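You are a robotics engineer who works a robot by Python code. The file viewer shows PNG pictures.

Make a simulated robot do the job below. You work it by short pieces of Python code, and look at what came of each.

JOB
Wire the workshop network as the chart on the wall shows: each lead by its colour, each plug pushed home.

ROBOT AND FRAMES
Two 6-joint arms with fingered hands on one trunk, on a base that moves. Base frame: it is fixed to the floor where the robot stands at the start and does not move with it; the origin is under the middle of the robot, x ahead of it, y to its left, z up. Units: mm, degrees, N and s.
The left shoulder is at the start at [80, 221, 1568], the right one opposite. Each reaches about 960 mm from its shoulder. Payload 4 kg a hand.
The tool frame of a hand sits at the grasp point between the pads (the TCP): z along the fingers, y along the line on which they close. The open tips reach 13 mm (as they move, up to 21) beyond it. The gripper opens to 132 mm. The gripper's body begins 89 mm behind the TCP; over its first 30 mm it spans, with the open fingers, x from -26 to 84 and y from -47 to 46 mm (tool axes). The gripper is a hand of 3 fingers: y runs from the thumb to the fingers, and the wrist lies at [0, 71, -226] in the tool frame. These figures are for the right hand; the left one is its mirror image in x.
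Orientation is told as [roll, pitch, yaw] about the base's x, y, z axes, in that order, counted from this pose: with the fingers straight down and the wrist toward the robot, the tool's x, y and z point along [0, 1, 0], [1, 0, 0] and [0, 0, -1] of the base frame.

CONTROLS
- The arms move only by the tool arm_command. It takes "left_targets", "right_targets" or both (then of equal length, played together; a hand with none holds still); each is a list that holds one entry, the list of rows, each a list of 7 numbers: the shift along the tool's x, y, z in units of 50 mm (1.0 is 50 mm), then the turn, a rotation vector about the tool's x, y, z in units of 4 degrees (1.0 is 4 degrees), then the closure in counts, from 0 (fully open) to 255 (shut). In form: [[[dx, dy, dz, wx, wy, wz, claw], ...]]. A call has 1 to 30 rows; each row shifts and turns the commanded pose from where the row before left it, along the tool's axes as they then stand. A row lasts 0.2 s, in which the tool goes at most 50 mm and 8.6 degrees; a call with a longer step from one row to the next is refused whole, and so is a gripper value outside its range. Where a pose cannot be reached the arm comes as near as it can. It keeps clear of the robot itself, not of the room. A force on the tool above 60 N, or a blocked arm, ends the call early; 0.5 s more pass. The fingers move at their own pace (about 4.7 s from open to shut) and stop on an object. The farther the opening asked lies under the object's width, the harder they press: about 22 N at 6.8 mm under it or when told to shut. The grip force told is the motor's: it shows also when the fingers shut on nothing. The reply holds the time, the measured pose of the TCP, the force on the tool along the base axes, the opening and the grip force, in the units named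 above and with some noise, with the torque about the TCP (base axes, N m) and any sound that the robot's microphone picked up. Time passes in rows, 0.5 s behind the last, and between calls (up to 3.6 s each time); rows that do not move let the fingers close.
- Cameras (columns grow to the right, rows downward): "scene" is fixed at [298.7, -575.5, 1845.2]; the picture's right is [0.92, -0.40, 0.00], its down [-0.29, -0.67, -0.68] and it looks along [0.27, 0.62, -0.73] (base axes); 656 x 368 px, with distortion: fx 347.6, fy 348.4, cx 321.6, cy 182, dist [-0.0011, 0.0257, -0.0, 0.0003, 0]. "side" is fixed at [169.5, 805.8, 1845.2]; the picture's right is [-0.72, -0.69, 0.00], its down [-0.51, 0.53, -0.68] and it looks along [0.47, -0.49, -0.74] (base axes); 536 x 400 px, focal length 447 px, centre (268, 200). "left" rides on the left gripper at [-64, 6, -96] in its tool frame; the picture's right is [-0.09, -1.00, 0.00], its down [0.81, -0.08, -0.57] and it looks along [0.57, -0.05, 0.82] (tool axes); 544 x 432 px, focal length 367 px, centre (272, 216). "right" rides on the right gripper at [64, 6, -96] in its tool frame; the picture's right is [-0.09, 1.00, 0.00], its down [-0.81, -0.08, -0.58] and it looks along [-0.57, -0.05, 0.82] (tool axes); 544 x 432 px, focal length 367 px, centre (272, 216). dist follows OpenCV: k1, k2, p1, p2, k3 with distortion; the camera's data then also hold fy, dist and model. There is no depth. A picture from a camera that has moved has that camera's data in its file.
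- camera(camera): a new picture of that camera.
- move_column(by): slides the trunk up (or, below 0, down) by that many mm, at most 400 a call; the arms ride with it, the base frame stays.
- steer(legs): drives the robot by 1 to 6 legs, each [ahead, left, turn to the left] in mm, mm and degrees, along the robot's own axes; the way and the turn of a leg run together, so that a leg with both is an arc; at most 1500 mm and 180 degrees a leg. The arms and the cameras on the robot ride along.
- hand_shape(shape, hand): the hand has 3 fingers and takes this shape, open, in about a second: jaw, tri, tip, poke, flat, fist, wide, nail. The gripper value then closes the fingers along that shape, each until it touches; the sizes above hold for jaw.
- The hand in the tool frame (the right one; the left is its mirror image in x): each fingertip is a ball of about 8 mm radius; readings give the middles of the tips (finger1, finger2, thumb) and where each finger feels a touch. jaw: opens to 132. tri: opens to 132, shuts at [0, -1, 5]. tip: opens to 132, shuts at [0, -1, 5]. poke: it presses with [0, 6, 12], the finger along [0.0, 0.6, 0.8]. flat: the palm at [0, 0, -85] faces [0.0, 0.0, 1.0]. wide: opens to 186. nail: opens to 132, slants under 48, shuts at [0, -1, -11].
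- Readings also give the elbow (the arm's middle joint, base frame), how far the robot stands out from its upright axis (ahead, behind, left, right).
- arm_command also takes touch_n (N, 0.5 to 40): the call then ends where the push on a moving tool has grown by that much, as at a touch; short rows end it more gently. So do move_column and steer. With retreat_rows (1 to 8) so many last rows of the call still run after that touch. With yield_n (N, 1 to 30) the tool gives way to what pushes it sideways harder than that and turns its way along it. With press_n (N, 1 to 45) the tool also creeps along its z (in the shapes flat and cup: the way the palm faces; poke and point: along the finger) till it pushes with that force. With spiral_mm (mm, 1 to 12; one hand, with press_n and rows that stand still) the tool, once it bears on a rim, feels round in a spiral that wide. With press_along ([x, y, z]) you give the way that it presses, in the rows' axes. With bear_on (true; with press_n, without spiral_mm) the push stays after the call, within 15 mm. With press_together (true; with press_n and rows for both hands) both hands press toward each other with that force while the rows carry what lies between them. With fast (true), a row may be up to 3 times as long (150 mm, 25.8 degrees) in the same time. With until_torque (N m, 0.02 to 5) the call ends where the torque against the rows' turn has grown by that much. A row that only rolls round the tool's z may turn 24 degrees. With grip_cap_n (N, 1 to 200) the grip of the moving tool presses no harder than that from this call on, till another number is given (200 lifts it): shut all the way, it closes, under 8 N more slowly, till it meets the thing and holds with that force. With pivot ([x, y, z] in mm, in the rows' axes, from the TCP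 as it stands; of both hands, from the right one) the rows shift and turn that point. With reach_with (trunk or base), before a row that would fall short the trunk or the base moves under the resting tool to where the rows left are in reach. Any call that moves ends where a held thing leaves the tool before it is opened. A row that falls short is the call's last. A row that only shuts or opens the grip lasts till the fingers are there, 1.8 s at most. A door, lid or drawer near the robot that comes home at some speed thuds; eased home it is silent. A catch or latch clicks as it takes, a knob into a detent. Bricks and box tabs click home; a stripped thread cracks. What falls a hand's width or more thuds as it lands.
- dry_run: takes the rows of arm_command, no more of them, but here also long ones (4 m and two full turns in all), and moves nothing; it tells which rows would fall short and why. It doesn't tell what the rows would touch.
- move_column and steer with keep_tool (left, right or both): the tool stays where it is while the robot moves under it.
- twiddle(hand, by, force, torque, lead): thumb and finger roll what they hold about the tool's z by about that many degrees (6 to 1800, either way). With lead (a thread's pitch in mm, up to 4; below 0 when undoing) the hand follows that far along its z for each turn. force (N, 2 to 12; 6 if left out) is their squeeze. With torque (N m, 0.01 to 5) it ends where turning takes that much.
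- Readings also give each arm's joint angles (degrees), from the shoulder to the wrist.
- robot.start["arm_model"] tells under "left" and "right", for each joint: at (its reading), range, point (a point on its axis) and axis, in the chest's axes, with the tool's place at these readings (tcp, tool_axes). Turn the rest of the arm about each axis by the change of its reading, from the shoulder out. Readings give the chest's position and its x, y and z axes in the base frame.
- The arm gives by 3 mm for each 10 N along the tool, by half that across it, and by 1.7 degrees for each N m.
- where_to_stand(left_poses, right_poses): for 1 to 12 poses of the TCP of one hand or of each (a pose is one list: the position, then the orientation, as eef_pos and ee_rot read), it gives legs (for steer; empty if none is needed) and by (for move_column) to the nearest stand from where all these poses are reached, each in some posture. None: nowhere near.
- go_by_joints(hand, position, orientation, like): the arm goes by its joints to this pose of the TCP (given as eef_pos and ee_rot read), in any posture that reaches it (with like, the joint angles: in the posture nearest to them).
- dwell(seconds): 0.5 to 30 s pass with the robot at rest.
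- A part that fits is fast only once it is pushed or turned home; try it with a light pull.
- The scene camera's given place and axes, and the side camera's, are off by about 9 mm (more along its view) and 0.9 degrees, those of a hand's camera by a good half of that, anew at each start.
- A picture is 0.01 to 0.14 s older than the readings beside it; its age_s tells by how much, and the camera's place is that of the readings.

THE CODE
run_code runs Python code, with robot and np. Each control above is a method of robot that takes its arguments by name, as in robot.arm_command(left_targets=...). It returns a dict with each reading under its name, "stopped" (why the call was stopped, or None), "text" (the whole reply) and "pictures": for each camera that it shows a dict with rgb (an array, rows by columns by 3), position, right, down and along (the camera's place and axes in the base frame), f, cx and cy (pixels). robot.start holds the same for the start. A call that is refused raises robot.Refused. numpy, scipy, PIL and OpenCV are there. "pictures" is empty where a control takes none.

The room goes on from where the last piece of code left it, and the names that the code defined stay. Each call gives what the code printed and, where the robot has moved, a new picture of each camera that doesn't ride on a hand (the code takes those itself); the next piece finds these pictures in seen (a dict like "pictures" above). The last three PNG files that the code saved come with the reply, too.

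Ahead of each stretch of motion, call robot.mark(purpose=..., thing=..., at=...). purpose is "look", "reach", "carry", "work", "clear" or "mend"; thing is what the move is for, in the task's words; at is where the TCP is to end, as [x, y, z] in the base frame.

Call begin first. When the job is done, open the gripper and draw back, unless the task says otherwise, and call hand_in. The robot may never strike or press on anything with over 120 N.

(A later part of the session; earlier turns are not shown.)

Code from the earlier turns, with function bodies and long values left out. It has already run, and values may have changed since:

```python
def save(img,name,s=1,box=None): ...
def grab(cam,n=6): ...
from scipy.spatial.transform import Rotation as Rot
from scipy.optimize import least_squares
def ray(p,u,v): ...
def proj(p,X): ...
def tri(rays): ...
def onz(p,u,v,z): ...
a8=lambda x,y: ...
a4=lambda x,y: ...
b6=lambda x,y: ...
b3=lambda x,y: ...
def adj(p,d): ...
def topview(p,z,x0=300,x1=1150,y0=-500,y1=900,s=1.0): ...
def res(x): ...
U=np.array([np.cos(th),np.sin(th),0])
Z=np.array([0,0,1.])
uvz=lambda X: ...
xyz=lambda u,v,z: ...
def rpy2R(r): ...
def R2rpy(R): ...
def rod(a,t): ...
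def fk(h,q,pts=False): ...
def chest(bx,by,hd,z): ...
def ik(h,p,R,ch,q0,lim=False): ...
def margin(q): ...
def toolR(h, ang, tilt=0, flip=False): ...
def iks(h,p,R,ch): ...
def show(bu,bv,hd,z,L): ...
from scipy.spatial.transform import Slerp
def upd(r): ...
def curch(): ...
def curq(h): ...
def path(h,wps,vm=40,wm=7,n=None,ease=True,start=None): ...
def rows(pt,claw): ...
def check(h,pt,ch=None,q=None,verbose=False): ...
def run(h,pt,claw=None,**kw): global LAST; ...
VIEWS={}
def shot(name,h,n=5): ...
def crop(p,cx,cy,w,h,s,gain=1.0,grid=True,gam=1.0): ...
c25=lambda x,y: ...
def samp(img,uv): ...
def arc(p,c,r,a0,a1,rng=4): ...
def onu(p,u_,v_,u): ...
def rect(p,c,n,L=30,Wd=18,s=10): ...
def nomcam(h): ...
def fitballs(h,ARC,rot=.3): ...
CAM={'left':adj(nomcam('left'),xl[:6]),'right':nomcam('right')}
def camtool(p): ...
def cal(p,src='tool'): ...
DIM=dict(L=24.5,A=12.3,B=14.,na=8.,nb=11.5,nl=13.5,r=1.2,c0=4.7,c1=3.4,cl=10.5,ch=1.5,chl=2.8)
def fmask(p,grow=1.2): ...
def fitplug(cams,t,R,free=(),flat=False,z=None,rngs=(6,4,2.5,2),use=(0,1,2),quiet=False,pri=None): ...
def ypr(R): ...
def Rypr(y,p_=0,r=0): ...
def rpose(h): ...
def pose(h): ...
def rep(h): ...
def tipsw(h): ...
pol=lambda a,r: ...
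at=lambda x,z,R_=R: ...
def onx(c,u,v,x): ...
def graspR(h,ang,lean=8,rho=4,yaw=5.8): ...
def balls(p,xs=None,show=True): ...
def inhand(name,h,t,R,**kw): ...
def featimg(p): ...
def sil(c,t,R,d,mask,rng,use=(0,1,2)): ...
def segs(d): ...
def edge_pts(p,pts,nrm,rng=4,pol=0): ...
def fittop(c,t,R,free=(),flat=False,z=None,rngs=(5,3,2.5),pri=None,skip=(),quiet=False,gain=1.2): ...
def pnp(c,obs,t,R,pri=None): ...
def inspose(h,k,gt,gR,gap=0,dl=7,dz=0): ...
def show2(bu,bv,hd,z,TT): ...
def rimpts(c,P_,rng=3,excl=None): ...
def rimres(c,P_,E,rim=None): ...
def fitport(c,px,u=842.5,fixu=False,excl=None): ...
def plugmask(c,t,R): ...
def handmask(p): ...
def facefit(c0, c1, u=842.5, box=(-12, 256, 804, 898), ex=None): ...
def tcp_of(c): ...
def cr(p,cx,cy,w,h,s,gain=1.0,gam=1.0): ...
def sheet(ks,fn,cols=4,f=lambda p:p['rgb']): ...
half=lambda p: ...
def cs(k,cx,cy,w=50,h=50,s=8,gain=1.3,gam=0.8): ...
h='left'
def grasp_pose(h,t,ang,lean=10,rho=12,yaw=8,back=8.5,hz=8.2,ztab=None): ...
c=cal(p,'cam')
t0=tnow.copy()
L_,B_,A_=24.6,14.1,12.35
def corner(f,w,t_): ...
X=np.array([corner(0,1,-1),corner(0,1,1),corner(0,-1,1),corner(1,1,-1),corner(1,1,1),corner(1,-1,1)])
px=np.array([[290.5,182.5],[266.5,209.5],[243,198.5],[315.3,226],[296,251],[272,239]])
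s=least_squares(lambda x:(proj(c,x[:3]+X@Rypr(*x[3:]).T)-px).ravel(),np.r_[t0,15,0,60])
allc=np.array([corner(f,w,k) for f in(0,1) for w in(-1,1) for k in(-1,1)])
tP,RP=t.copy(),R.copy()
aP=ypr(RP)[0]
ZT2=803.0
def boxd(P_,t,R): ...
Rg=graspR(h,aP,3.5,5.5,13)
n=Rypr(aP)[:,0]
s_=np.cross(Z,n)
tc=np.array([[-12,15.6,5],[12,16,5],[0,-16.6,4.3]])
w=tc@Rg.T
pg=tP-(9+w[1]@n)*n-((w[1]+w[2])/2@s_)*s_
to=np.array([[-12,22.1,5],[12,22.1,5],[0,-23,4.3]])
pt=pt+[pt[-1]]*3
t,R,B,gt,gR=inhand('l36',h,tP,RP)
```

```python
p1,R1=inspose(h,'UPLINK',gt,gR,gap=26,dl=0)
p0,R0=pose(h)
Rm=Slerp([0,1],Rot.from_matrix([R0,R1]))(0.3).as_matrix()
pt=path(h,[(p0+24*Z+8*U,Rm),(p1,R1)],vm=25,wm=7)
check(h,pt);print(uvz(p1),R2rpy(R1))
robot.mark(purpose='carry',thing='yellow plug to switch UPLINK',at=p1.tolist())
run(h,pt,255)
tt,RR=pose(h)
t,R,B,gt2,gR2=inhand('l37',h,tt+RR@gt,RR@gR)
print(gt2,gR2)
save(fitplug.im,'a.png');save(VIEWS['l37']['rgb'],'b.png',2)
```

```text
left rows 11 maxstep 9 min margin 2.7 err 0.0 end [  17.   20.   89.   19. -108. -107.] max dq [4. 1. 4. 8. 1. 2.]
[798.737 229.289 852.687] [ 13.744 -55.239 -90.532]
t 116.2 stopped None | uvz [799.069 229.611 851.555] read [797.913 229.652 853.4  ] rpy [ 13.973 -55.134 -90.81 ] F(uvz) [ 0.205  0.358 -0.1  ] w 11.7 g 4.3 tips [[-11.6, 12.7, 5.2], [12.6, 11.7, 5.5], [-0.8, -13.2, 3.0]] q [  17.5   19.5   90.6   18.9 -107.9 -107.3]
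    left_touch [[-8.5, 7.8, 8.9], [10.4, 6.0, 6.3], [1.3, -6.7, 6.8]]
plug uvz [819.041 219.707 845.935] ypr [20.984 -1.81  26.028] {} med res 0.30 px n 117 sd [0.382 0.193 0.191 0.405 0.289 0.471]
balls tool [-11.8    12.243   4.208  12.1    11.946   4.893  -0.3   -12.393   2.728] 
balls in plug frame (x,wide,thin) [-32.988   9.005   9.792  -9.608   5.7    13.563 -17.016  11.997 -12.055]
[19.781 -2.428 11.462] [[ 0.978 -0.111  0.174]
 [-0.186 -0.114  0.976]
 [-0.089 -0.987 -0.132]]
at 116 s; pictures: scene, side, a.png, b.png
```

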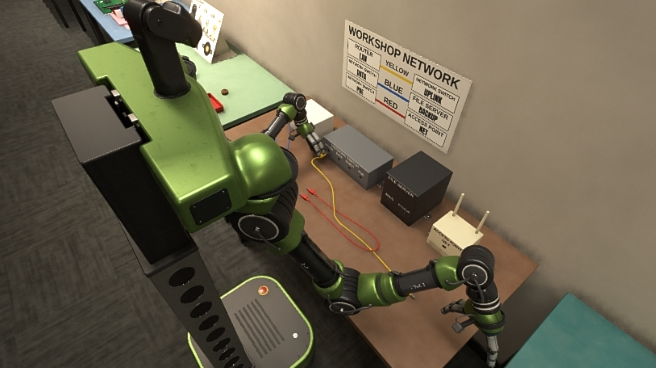

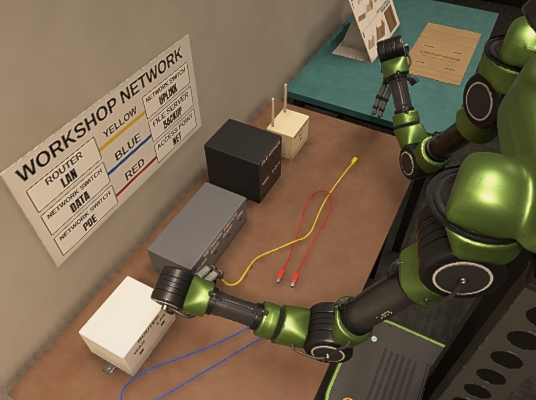

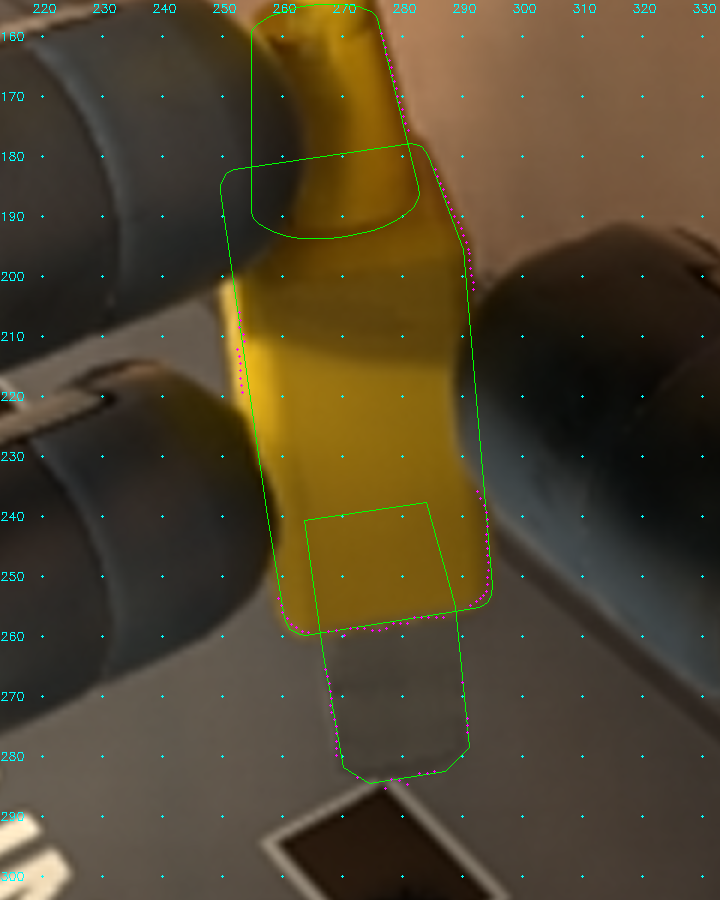

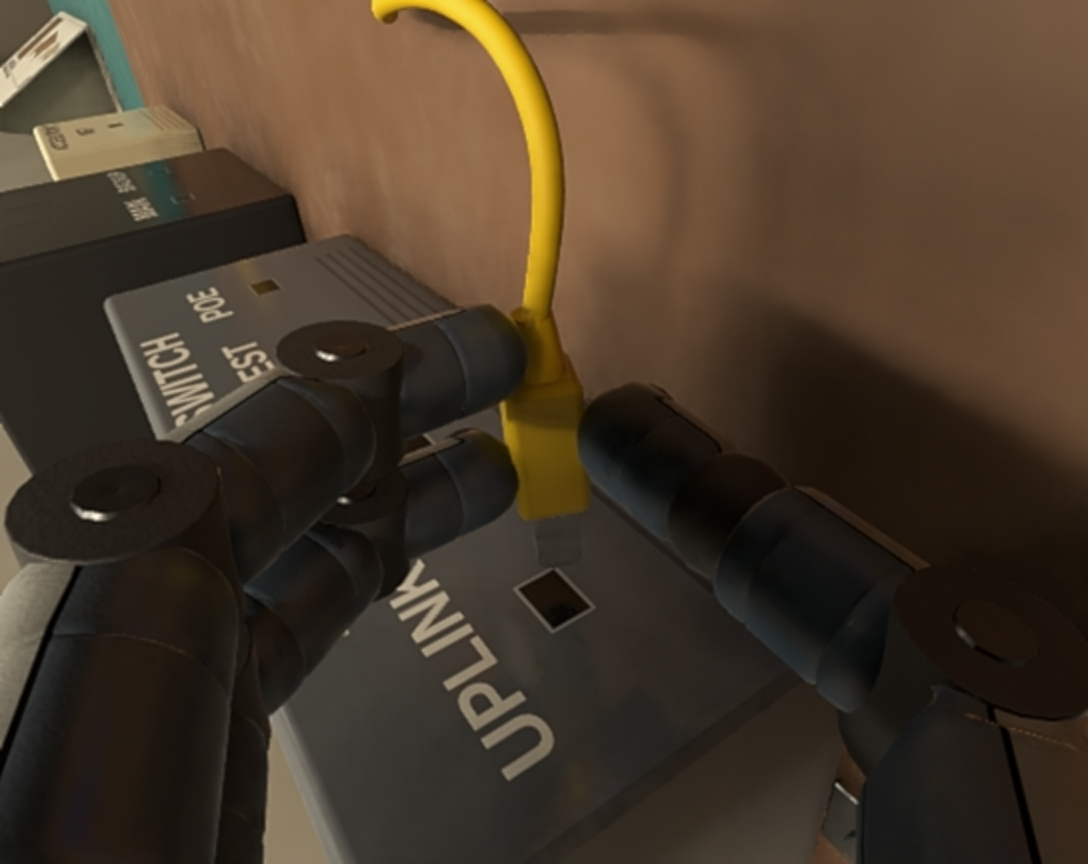

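```python
cT=CAM['left']
for nm,pxl,xx in [('thumb knuckle',(490,318),-11),('thumb mid',(352,253),-0),('f1 knuckle',(50,248),-23),('f1 mid',(169,174),-21)]:
    o,dv=ray(cT,*pxl);X=o+dv*(xx-o[0])/dv[0];print(nm,X,'mm/px',((X-o)@cT['along'])/367.4)
gt,gR=gt2,gR2
def thumb_pose(T,R,claw): 
    y=-13.0 if claw>235 else -(9+ (255-claw)*66.5/255)
    return T-R@[0,y,3.5],R
ang=12.
n=Rypr(ang)[:,0];s_=np.cross(Z,n)
T0=xyz(752,250,ZT2+9.0)
Ra=graspR(h,ang,-3,-49,10)
print('plug at set-down',ypr(Ra@gR),uvz(thumb_pose(T0,Ra,255)[0]+Ra@gt))
pt=path(h,[thumb_pose(T0,Ra,255)],vm=18,wm=6)
cl=[255]*(len(pt)-1)
for dl_,ds,dz,claw,ln in [(49,0,0,226,-3),(47,3,.5,216,-2),(42,7,1,206,-1),(34,10,1.5,196,1),(26,11,2,188,3),(18,11,2.5,188,5),(10,11,3,188,7),(3,11,4,188,8),(0,11,4.5,188,8)]:
    pt.append(thumb_pose(T0+ds*s_+dz*Z,graspR(h,ang,ln,-dl_,10),claw));cl.append(claw)
check(h,pt)
for (p_,R_),c_ in zip(pt[1:],cl):
    y=13 if c_>235 else 8+(255-c_)*66/255
    W=p_+np.array([[-12,y,5],[12,y,5],[0,-y-1,4]])@R_.T
    print(c_,np.round((W-T0)@s_,1),np.round(W[:,2]-ZT2,1))
```

```text
thumb knuckle [-11.    -42.897 -42.761] mm/px 0.20321148636348949
thumb mid [  0.    -22.264 -12.173] mm/px 0.28574721993044394
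f1 knuckle [-23.     40.832 -43.64 ] mm/px 0.17157234619590417
f1 mid [-21.     28.072 -11.69 ] mm/px 0.24741613195420942
plug at set-down [14.111 -0.854 33.917] [768.151 233.107 816.496]
left rows 15 maxstep 14 min margin 5.4 err 0.0 end [  -8.    5.  111.  -40. -101. -106.] max dq [5. 2. 4. 9. 2. 2.]
255 [-27.4 -28.2 -11.7] [52.4 55.6 32.6]
255 [-25.3 -26.6  -9.4] [47.4 50.5 27.9]
255 [-22.3 -24.4  -6.3] [40.5 43.3 21.4]
255 [-19.3 -22.2  -3.1] [33.6 36.2 14.9]
255 [-17.1 -20.6  -0.8] [28.6 31.  10.2]
255 [-16.1 -19.8   0.3] [26.2 28.5  7.9]
226 [-20.  -23.7  -0.4] [30.7 33.   8.7]
216 [-21.4 -24.8   2.6] [34.1 36.5  9.2]
206 [-23.4 -26.8   6.6] [35.6 38.1  9.7]
196 [-28.1 -31.4   9.6] [34.2 36.8 10.2]
188 [-33.9 -37.1  10.7] [30.6 33.5 10.6]
188 [-36.4 -39.7  10.7] [24.2 27.5 11.1]
188 [-37.8 -41.3  10.8] [17.6 21.2 11.5]
188 [-38.1 -42.   10.8] [12.4 16.  12.5]
188 [-38.  -42.1  10.9] [10.3 13.7 13. ]
at 116 s; pictures: none, as the robot has not moved
```

```python
T0=xyz(752,250,ZT2+9.5)
Ra=graspR(h,ang,-3,-52,10)
pt=path(h,[thumb_pose(T0,Ra,255)],vm=18,wm=6)
cl=[255]*(len(pt)-1)
for dl_,ds,dz,claw,ln in [(52,0,0,226,-3),(49,3,.3,216,-2),(43,7,.6,206,-1),(35,10,1,196,1),(27,12,1.5,188,3),(19,13,2,188,5),(11,13,3,188,7),(4,13,4,188,8),(0,13,4.5,188,8)]:
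    pt.append(thumb_pose(T0+ds*s_+dz*Z,graspR(h,ang,ln,-dl_,10),claw));cl.append(claw)
robot.mark(purpose='mend',thing='yellow plug: lay it flat to grip it anew',at=pt[-1][0].tolist())
run(h,pt,cl)
print(tipsw(h)[:,2]-ZT2)
p=shot('l38','left',8);c=cal(p,'cam')
save(crop(p,272,210,120,150,6,1.3),'a.png');save(p['rgb'],'b.png',2)
```

```text
t 119.7 stopped None | uvz [746.152 238.479 821.096] read [743.672 238.458 821.1  ] rpy [  7.972  -0.072 -87.606] F(uvz) [-0.593  0.478 -0.6  ] w 35.2 g 0.1 tips [[-12.3, 24.5, 4.9], [12.3, 26.2, 4.4], [-0.5, -25.3, 3.6]] q [  -7.8    4.5  112.4  -39.7 -101.2 -106.1]
[12.054 15.02  14.43 ]
at 120 s; pictures: scene, side, a.png, b.png
```

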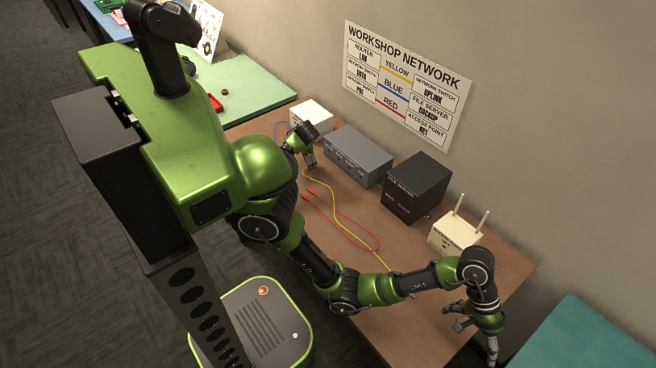

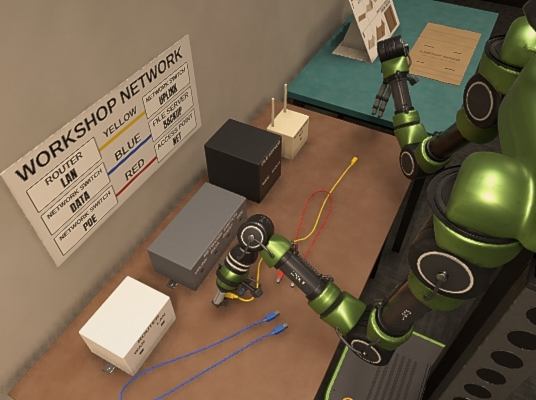

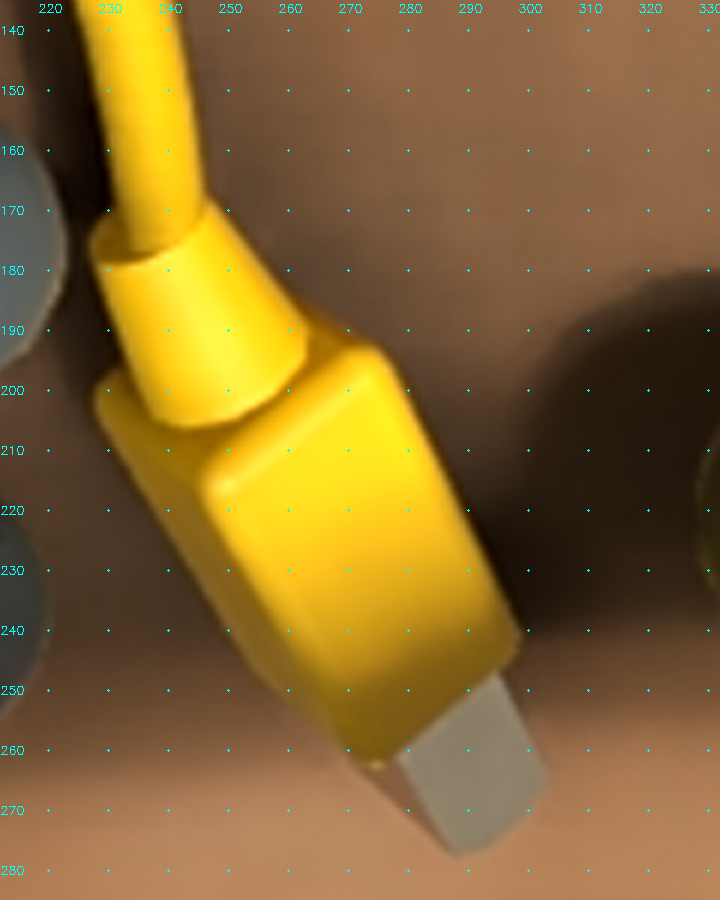

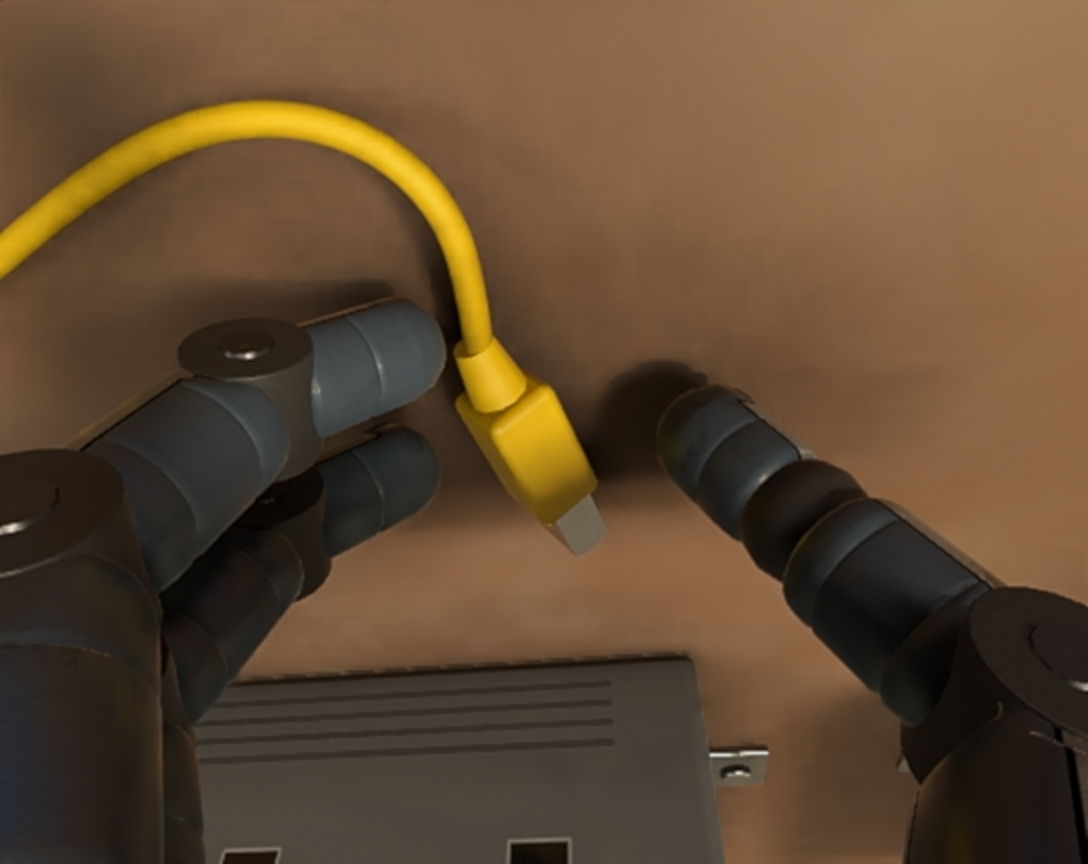

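```python
X=np.array([corner(0,1,-1),corner(0,1,1),corner(0,-1,1),corner(1,1,-1),corner(1,1,1),corner(1,-1,1)])
px=np.array([[275,193],[245.5,215],[228,200.5],[298.5,242],[274.5,263],[255,247]])
t,R=pnp(c,list(zip(X,px)),tP,RP)
t,R,d=fitplug([c],t,R,rngs=(4,2.5,2))
save(fitplug.im,'a.png')
print((tipsw(h)-t)@R);print((t+allc@R.T)[:,2])
tP,RP=t,R
# cable centre line on the table
for pxl in [(237,172),(235,150),(229,125),(217,100),(198,78),(170,64),(135,59),(100,65),(65,83),(30,108),(2,128)]:
    print(pxl,[np.round(uvz(onz(c,*pxl,ZT2+z_))[:2],1) for z_ in (2.75,9,15)])
```

```text
pnp [766.241 236.46  812.449] [28.918 -1.984 52.944] res [-0.662  0.066  0.908 -0.179 -0.577 -0.072  0.13   0.599 -0.136 -0.017  0.335 -0.393]
plug uvz [764.167 236.428 813.986] ypr [27.246  0.605 48.907] {} med res 0.32 px n 215 sd [0.31  0.054 0.312 0.471 0.499 0.181]
[[-37.749  -7.175   9.245]
 [-16.649 -12.643  20.366]
 [ -6.9    21.323 -19.32 ]]
[805.575 813.035 815.447 822.907 805.325 812.785 815.198 822.657]
(237, 172) [array([736.6, 227.4]), array([732.2, 228.9]), array([727.9, 230.3])]
(235, 150) [array([728.3, 228.6]), array([724.4, 230. ]), array([720.6, 231.4])]
(229, 125) [array([719.6, 228.7]), array([716.2, 230.1]), array([713. , 231.4])]
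(217, 100) [array([711.5, 227.1]), array([708.7, 228.6]), array([706. , 230.1])]
(198, 78) [array([704.7, 223.6]), array([702.3, 225.3]), array([700., 227.])]
(170, 64) [array([700. , 217.3]), array([698. , 219.5]), array([696. , 221.5])]
(135, 59) [array([697.5, 208.7]), array([695.6, 211.4]), array([693.8, 214. ])]
(100, 65) [array([697.7, 198.9]), array([695.7, 202.3]), array([693.9, 205.5])]
(65, 83) [array([700.9, 187.1]), array([698.8, 191.2]), array([696.7, 195.2])]
(30, 108) [array([706.3, 173.2]), array([703.9, 178.2]), array([701.5, 183. ])]
(2, 128) [array([711.1, 161. ]), array([708.3, 166.7]), array([705.7, 172.3])]
at 120 s; pictures: a.png
```

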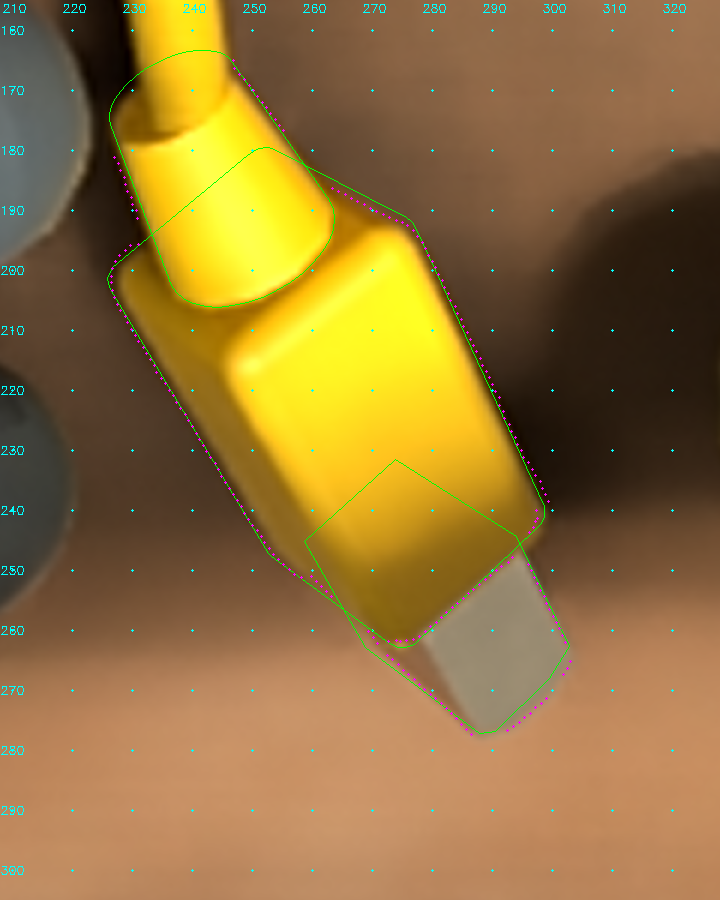

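```python
for i in range(4):
    r=robot.camera(camera='left')
    print({k:r[k] for k in r if k in('time','left_eef_pos','left_joint angles','left_fingertips')},r['pictures']['left']['position'])
print(list(r.keys()))
ch=curch();a,b=fk('left',curq('left'));print(uvz(ch[0]+ch[1]@a),uvz(pose('left')[0]),uvz(rpose('left')[0]))
```

```text
{} [577.4 422.4 907.3]
{} [577.4 422.4 907.3]
{} [577.4 422.4 907.3]
{} [577.4 422.4 907.3]
['stopped', 'text', 'taken', 'pictures']
[742.397 238.194 821.459] [746.152 238.479 821.096] [743.672 238.458 821.1  ]
at 120 s; pictures: none, as the robot has not moved
```

```python
t,R,d=fitplug([c],tP,RP,z=812.7,rngs=(3,2));tP,RP=t,R;aP=ypr(RP)[0]
n=Rypr(aP)[:,0];s_=np.cross(Z,n)
def tips_of(claw,h='left'):
    y=8+(255-claw)*66/255;sg=1 if h=='left' else -1
    return np.array([[-12*sg,y,5],[12*sg,y,5],[0,-y-1,4]])
def ff_pose(F,rho,claw,lean=0,yaw=12):
    R0=toolR(h,aP-yaw,lean);R=rod(R0[:,0],np.radians(rho))@R0
    return F-R@tips_of(claw)[1],R
F=tP-9*n-17.8*s_;F[2]=ZT2+8.3
p0,R0=pose(h);F0=p0+R0@tips_of(188)[1]
Re=ff_pose(F,24,230)[1];SL=Slerp([0,1],Rot.from_matrix([R0,Re]))
pt=[(p0,R0)];cl=[]
for a_,claw in [(.1,188),(.3,190),(.55,198),(.8,208),(.95,218),(1,228),(1,230)]:
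    R_=SL(a_).as_matrix();pt.append((F0+(F-F0)*a_-R_@tips_of(claw)[1],R_));cl.append(claw)
for (p_,R_),c_ in zip(pt,[188]+cl):
    W=p_+tips_of(c_)@R_.T;print(c_,boxd(W,tP,RP),np.round((W-tP)@s_,1),np.round(W[:,2]-ZT2,1))
check(h,pt)
pt2=[ff_pose(F,r_,230) for r_ in (24,21,16,11,6,2,-1)]
check(h,pt2);
```

```text
plug uvz [765.731 236.631 812.698] ypr [29.607 -1.186 47.999] {} med res 0.33 px n 235 sd [0.057 0.03  0.022 0.268 0.268 0.126]
188 [ 0.493  6.138 12.642] [-10.9 -21.8  29.7] [11.5 14.8 14.1]
188 [ 0.522  5.475 13.694] [-11.  -21.4  30.4] [11.3 14.2 15.7]
190 [ 0.664  4.192 14.742] [-11.3 -20.6  30.5] [10.8 12.9 18.9]
198 [ 1.003  2.695 13.167] [-11.7 -19.6  27.1] [10.1 11.2 22. ]
208 [ 1.525  1.371 10.363] [-12.3 -18.6  22. ] [ 9.2  9.6 23.8]
218 [0.991 0.693 6.653] [-12.7 -18.   16.8] [ 8.5  8.6 23.5]
228 [0.647 0.491 2.195] [-12.8 -17.8  12. ] [ 8.3  8.3 21.8]
230 [0.647 0.491 1.266] [-12.8 -17.8  11.1] [ 8.3  8.3 21.4]
left rows 7 maxstep 3 min margin -0.9 err 0.0 end [ -20.   15.   91.  -68. -116.  -96.] max dq [3. 3. 6. 7. 4. 2.]
left rows 6 maxstep 1 min margin -0.9 err 0.0 end [  -8.   13.  102.  -43. -115.  -98.] max dq [2. 1. 3. 5. 0. 1.]
at 120 s; pictures: none, as the robot has not moved
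```

```python
YW=17
F=tP-8.5*n-18.6*s_;F[2]=ZT2+8.3
Re=ff_pose(F,24,230,0,YW)[1];SL=Slerp([0,1],Rot.from_matrix([R0,Re]))
pt=[(p0,R0)];cl=[]
for a_,claw in [(.1,188),(.3,194),(.55,202),(.8,212),(.95,222),(1,230)]:
    R_=SL(a_).as_matrix();pt.append((F0+(F-F0)*a_-R_@tips_of(claw)[1],R_));cl.append(claw)
for (p_,R_),c_ in zip(pt,[188]+cl):
    W=p_+tips_of(c_)@R_.T;print(c_,boxd(W,tP,RP),np.round((W-tP)@s_,1),np.round(W[:,2]-ZT2,1))
check(h,pt)
robot.mark(purpose='mend',thing='yellow plug: roll it level between the fingers',at=ff_pose(F,-1,230,0,YW)[0].tolist())
run(h,pt,cl);print(uvz(pt[-1][0]))
print(tipsw(h)[:,2]-ZT2)
t,R,B,g1,g2=inhand('l39',h,tP,RP)
save(fitplug.im,'a.png')
```

```text
188 [ 0.493  6.138 12.642] [-10.9 -21.8  29.7] [11.5 14.8 14.1]
188 [ 0.411  5.546 13.52 ] [-10.9 -21.5  30.2] [11.3 14.2 15.8]
194 [ 0.323  4.413 12.48 ] [-10.9 -20.8  28.1] [10.7 12.9 18.7]
202 [ 0.357  3.118 10.809] [-11.1 -20.   24.6] [10.  11.2 21.6]
212 [0.562 2.005 8.153] [-11.3 -19.2  19.5] [ 9.1  9.6 23.1]
222 [-0.336  1.452  4.452] [-11.5 -18.8  14.5] [ 8.5  8.6 22.7]
230 [-0.752  1.291  0.969] [-11.6 -18.6  10.7] [ 8.3  8.3 21.4]
left rows 6 maxstep 3 min margin 2.9 err 0.0 end [ -20.   13.   93.  -68. -112.  -98.] max dq [3. 2. 5. 7. 3. 2.]
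t 122.1 stopped None | uvz [750.889 227.58  821.388] read [750.569 228.625 820.8  ] rpy [  0.265  23.97  -77.478] F(uvz) [-0.093 -0.701  0.6  ] w 13.7 g 0.1 tips [[-12.6, 14.0, 5.0], [12.0, 15.1, 4.8], [1.0, -16.3, 4.5]] q [ -20.2   12.4   94.4  -68.1 -112.   -98.2]
[750.572 228.351 821.753]
[ 8.577  7.456 20.892]
plug uvz [762.993 234.776 815.757] ypr [31.308  2.268 47.423] {} med res 0.29 px n 172 sd [0.146 0.156 0.212 0.549 0.395 0.084]
balls tool [-11.8    13.623   4.502  12.1    14.245   6.396  -0.3   -15.09    2.866] 
balls in plug frame (x,wide,thin) [-27.975 -10.521   3.796  -5.233 -16.354   8.692  -9.405  13.617  -1.85 ]
at 122 s; pictures: scene, side, a.png
```

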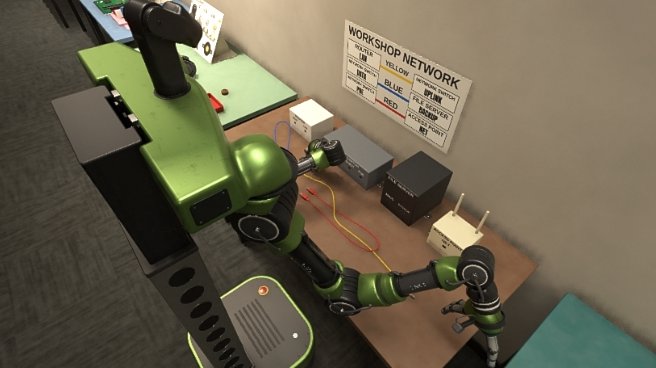

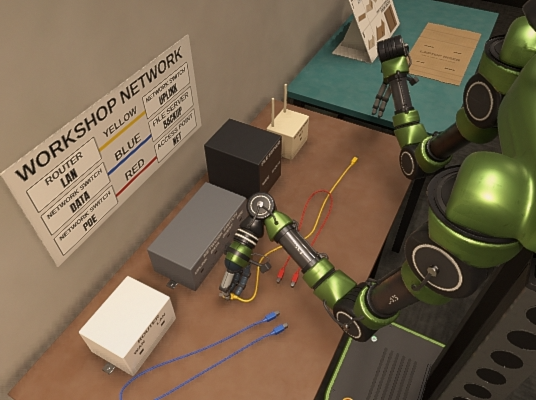

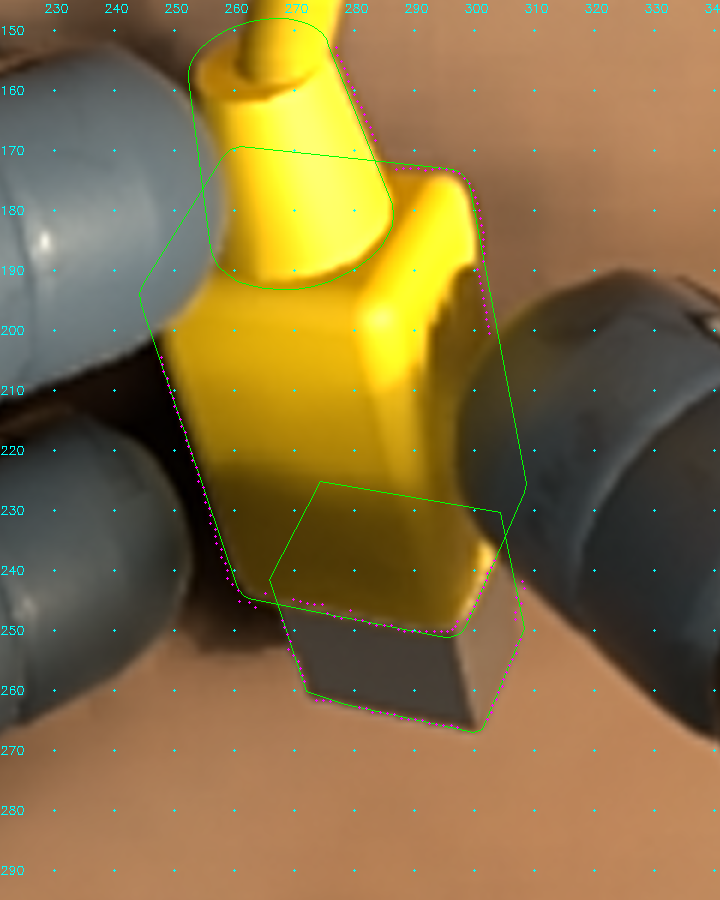

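```python
c=cal(VIEWS['l39'],'cam');t,R,d=fitplug([c],tP,RP,z=812.7,rngs=(4,3,2));print((tipsw(h)-t)@R)
pt2=[ff_pose(F+ds*s_,r_,230,0,YW) for r_,ds in [(24,0),(21,.3),(16,.6),(11,.6),(6,.6),(2,.6),(-1,.6)]]
run(h,pt2,230)
print(tipsw(h)[:,2]-ZT2)
p=shot('l40','left',8);c=cal(p,'cam')
save(crop(p,272,210,120,150,6,1.3),'a.png')
```

```text
plug uvz [765.697 236.166 812.712] ypr [31.096 -1.308 53.647] {} med res 0.35 px n 189 sd [0.048 0.046 0.023 0.379 0.356 0.102]
[[-31.698  -6.616   8.294]
 [ -8.935 -13.115  14.356]
 [-10.263  15.806  -2.216]]
t 123.8 stopped None | uvz [750.038 232.23  816.965] read [750.387 232.416 816.4  ] rpy [  0.132  -0.906 -77.455] F(uvz) [ 0.412 -0.012  0.7  ] w 13.3 g 0.0 tips [[-11.8, 14.9, 5.4], [12.0, 15.1, 4.8], [0.2, -14.9, 4.2]] q [  -8.5   11.5  103.3  -42.5 -112.  -102.1]
    left_touch [[-7.7, 8.7, 6.3], None, [2.4, -7.8, 5.6]]
[9.229 8.968 9.565]
at 124 s; pictures: scene, side, a.png
```

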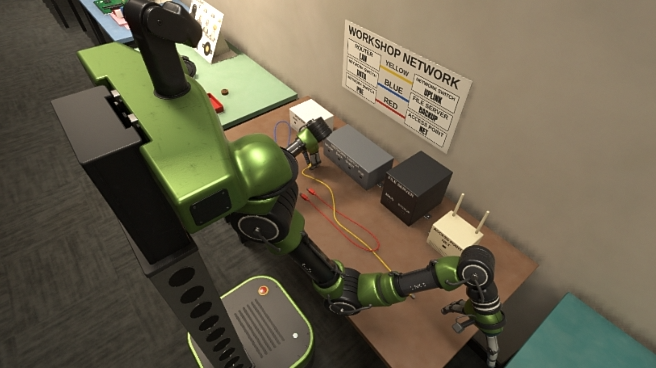

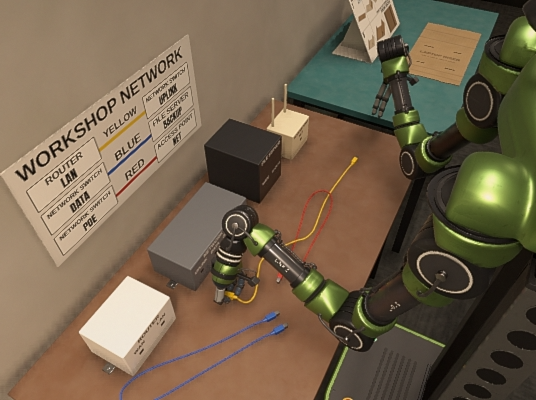

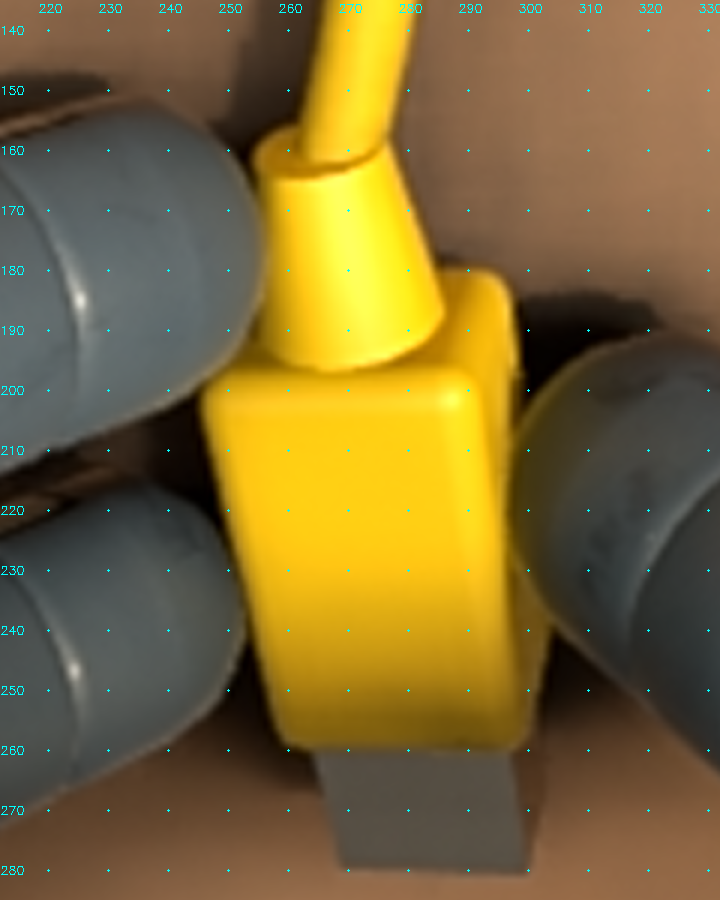

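```python
p0,R0=pose(h)
run(h,[(p0,R0),(p0-0.4*Z,R0),(p0-0.6*Z,R0)],255,grip_cap_n=10)
t,R,B,gt,gR=inhand('l41',h,tP-3*Z-2*s_,Rypr(27,0,6))
print(gt,gR)
save(fitplug.im,'a.png')
```

```text
t 124.9 stopped None | uvz [750.128 232.231 816.48 ] read [750.553 232.265 816.   ] rpy [  0.141  -0.835 -77.448] F(uvz) [-0.123 -0.069  0.3  ] w 9.4 g 9.6 tips [[-11.6, 12.6, 4.7], [12.3, 13.7, 5.2], [-0.1, -13.1, 4.1]] q [  -8.5   11.4  103.2  -42.6 -111.9 -102. ]
    left_touch [[-9.8, 8.2, 6.7], [9.5, 6.9, 3.8], [1.2, -7.0, 5.7]]
plug uvz [764.362 234.747 813.274] ypr [23.389  2.454  9.952] {} med res 0.38 px n 133 sd [0.275 0.082 0.39  0.989 0.34  0.113]
balls tool [-11.8    12.076   4.613  12.1    12.714   3.457  -0.3   -13.55    1.055] 
balls in plug frame (x,wide,thin) [-28.224 -10.57   -0.653  -4.944 -15.212   2.418 -12.263  12.814  -0.797]
[14.066 -3.34   3.192] [[ 0.981 -0.177  0.076]
 [-0.188 -0.966  0.176]
 [ 0.042 -0.187 -0.981]]
at 125 s; pictures: scene, side, a.png
```

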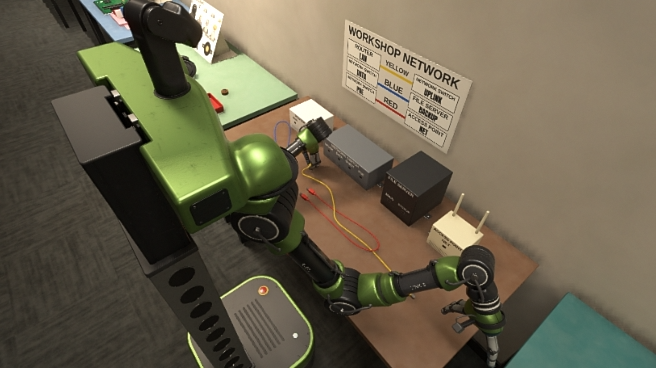

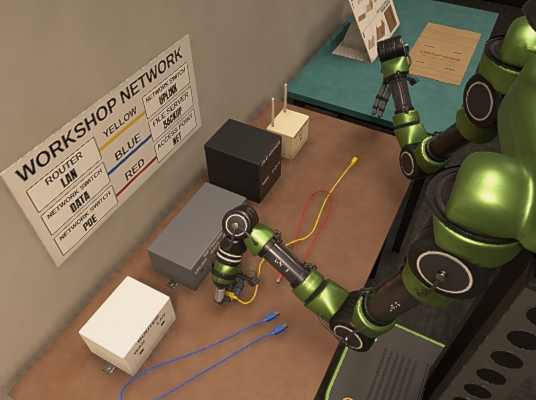

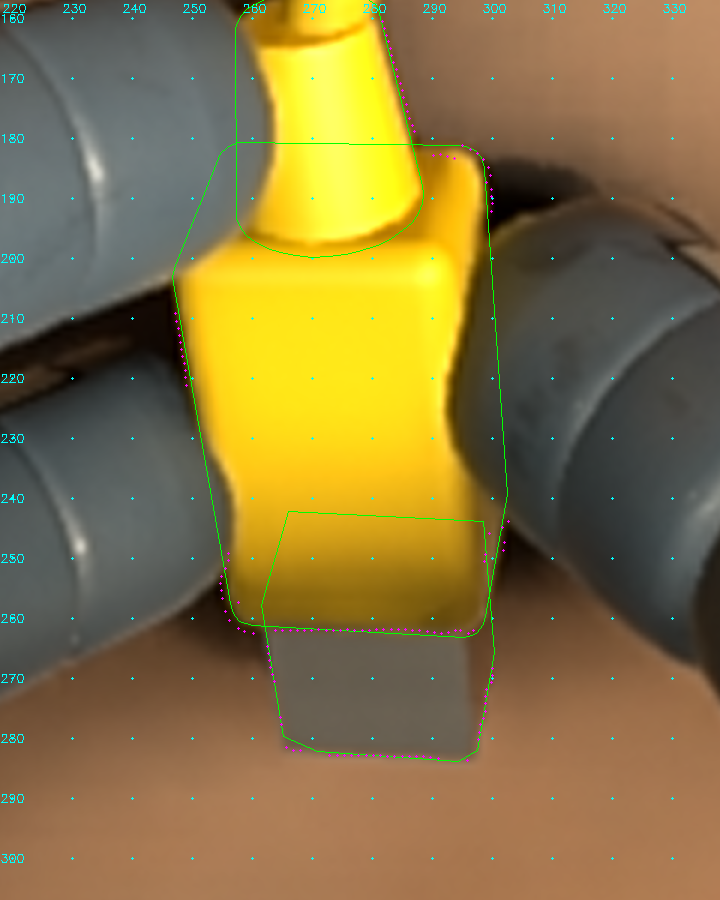

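```python
r1=np.hstack([cs('l41',281,268,56,50,9,1.8,.9),cs('l40',283,266,56,50,9,1.8,.9),cs('l39',287,250,56,50,9,1.8,.9)])
r2=np.hstack([cs('l38',281,258,56,50,9,1.5,.9),cs('l37',278,268,56,50,9,2.5,.9),cs('l36',276,268,56,50,9,1.6,.9)])
save(np.vstack([r1,r2]),'a.png')
```

```text
at 125 s; pictures: a.png
```

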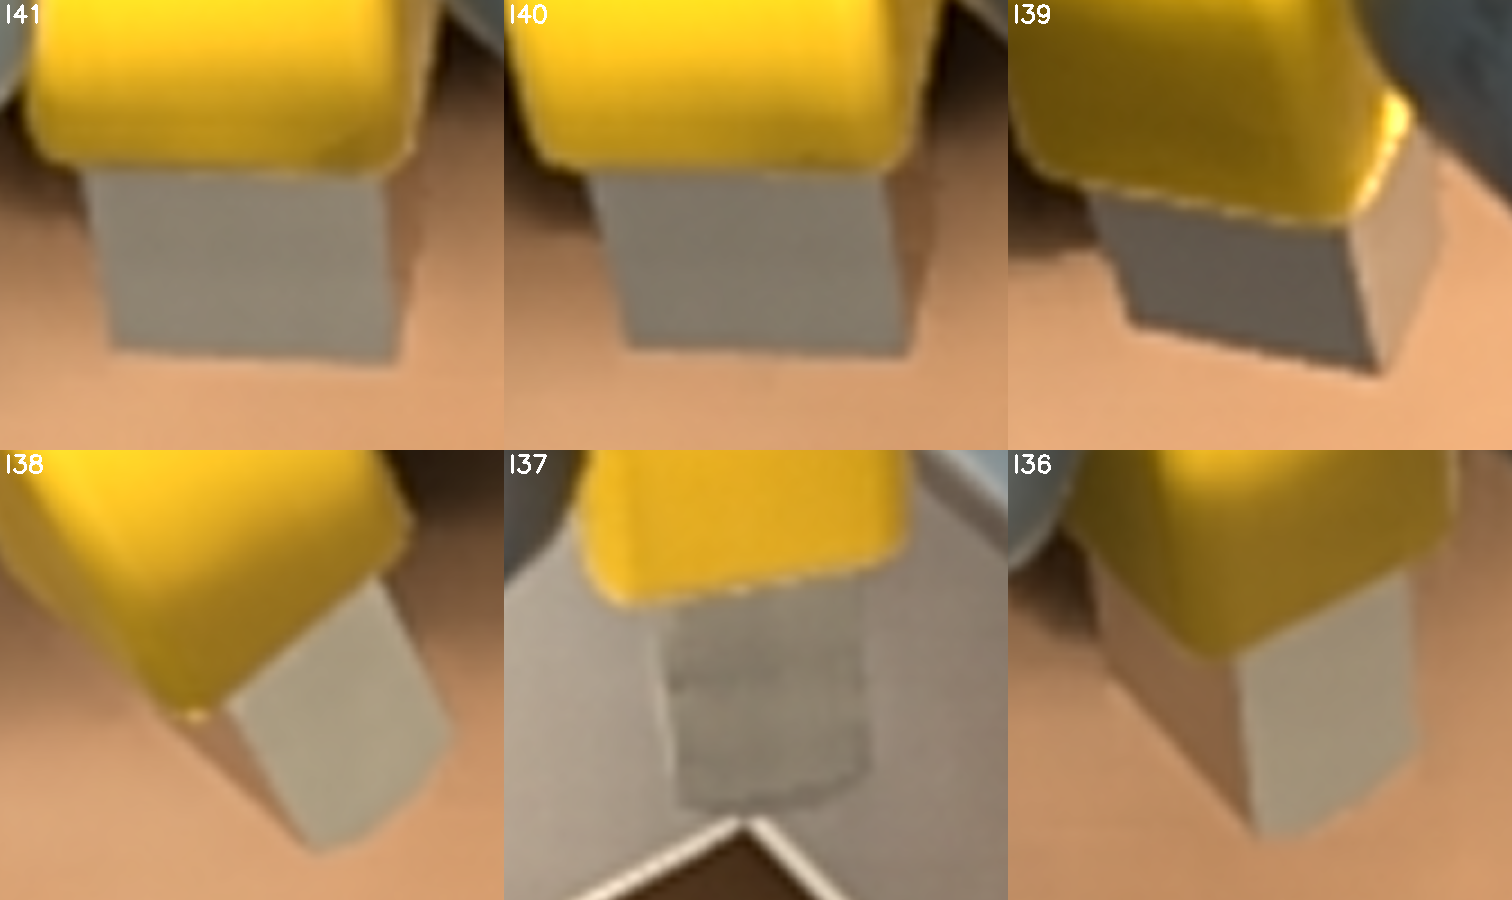

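```python
DIM.update(ch=2.0,chl=1.9,nl=13.8)
p=VIEWS['l41'];c=cal(p,'cam');tt,RR=camtool(p)
t,R,d=fitplug([c],t,R,z=811.0,free=('nb','nl','B','L'),rngs=(4,3,2))
gt,gR=RR.T@(t-tt),RR.T@R
print(gt,gR,(tipsw(h)-t)@R)
p1,R1=inspose(h,'UPLINK',gt,gR,gap=19,dl=0)
p0,R0=pose(h)
Rm=Slerp([0,1],Rot.from_matrix([R0,R1]))(0.5).as_matrix()
pt=path(h,[(p0+24*Z+12*U,Rm),(p1-12*U,R1),(p1,R1)],vm=18,wm=7)
check(h,pt);print(uvz(p1),R2rpy(R1))
robot.mark(purpose='carry',thing='yellow plug to switch UPLINK',at=p1.tolist())
run(h,pt,255)
tt,RR=pose(h)
DIM.update({k:float(d[k]) for k in ('nb','nl','B','L')})
t,R,B,gt2,gR2=inhand('l42',h,tt+RR@gt,RR@gR)
print(gt2,gR2)
save(fitplug.im,'a.png');save(crop(VIEWS['l42'],280,272,80,64,13,2.2,gam=.8),'b.png')
```

```text
plug uvz [766.61  234.719 811.001] ypr [22.829 -0.934  7.358] {'nb': np.float64(11.51), 'nl': np.float64(13.17), 'B': np.float64(15.41), 'L': np.float64(24.26)} med res 0.19 px n 160 sd [0.316 0.173 0.022 2.115 2.759 0.22  0.075 0.753 0.136 0.181]
[16.307 -3.469  5.47 ] [[ 0.984 -0.179  0.009]
 [-0.178 -0.974  0.143]
 [-0.016 -0.143 -0.99 ]] [[-30.033 -10.335   3.231]
 [ -7.    -16.12    2.244]
 [-14.654  12.452  -0.134]]
left rows 7 maxstep 16 min margin 2.4 err 0.0 end [  -5.   21.   97.  -34. -111. -110.] max dq [1. 2. 2. 2. 1. 2.]
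[806.928 222.69  855.504] [  0.543  -8.242 -84.669]
t 126.7 stopped None | uvz [806.162 223.264 853.838] read [805.233 223.544 854.2  ] rpy [  0.601  -8.51  -84.95 ] F(uvz) [0.535 0.057 0.1  ] w 9.4 g 9.9 tips [[-11.6, 12.6, 4.7], [12.3, 13.7, 5.2], [-0.1, -13.1, 4.1]] q [  -5.    20.7   98.1  -33.7 -110.9 -109.8]
    left_touch [[-10.2, 8.0, 7.1], [10.0, 6.5, 4.2], [0.8, -7.5, 4.7]]
plug uvz [824.386 222.637 846.893] ypr [17.795 -5.119  3.961] {} med res 0.21 px n 122 sd [0.302 0.045 0.371 0.962 0.246 0.13 ]
balls tool [-11.8    12.084   4.821  12.1    12.807   4.16   -0.3   -13.526   1.194] 
balls in plug frame (x,wide,thin) [-31.974  -8.001   7.293  -8.802 -13.897   6.634 -15.16   14.551   4.137]
[17.958 -3.75   6.649] [[ 0.973 -0.224 -0.061]
 [-0.204 -0.951  0.233]
 [-0.111 -0.214 -0.971]]
at 127 s; pictures: scene, side, a.png, b.png
```

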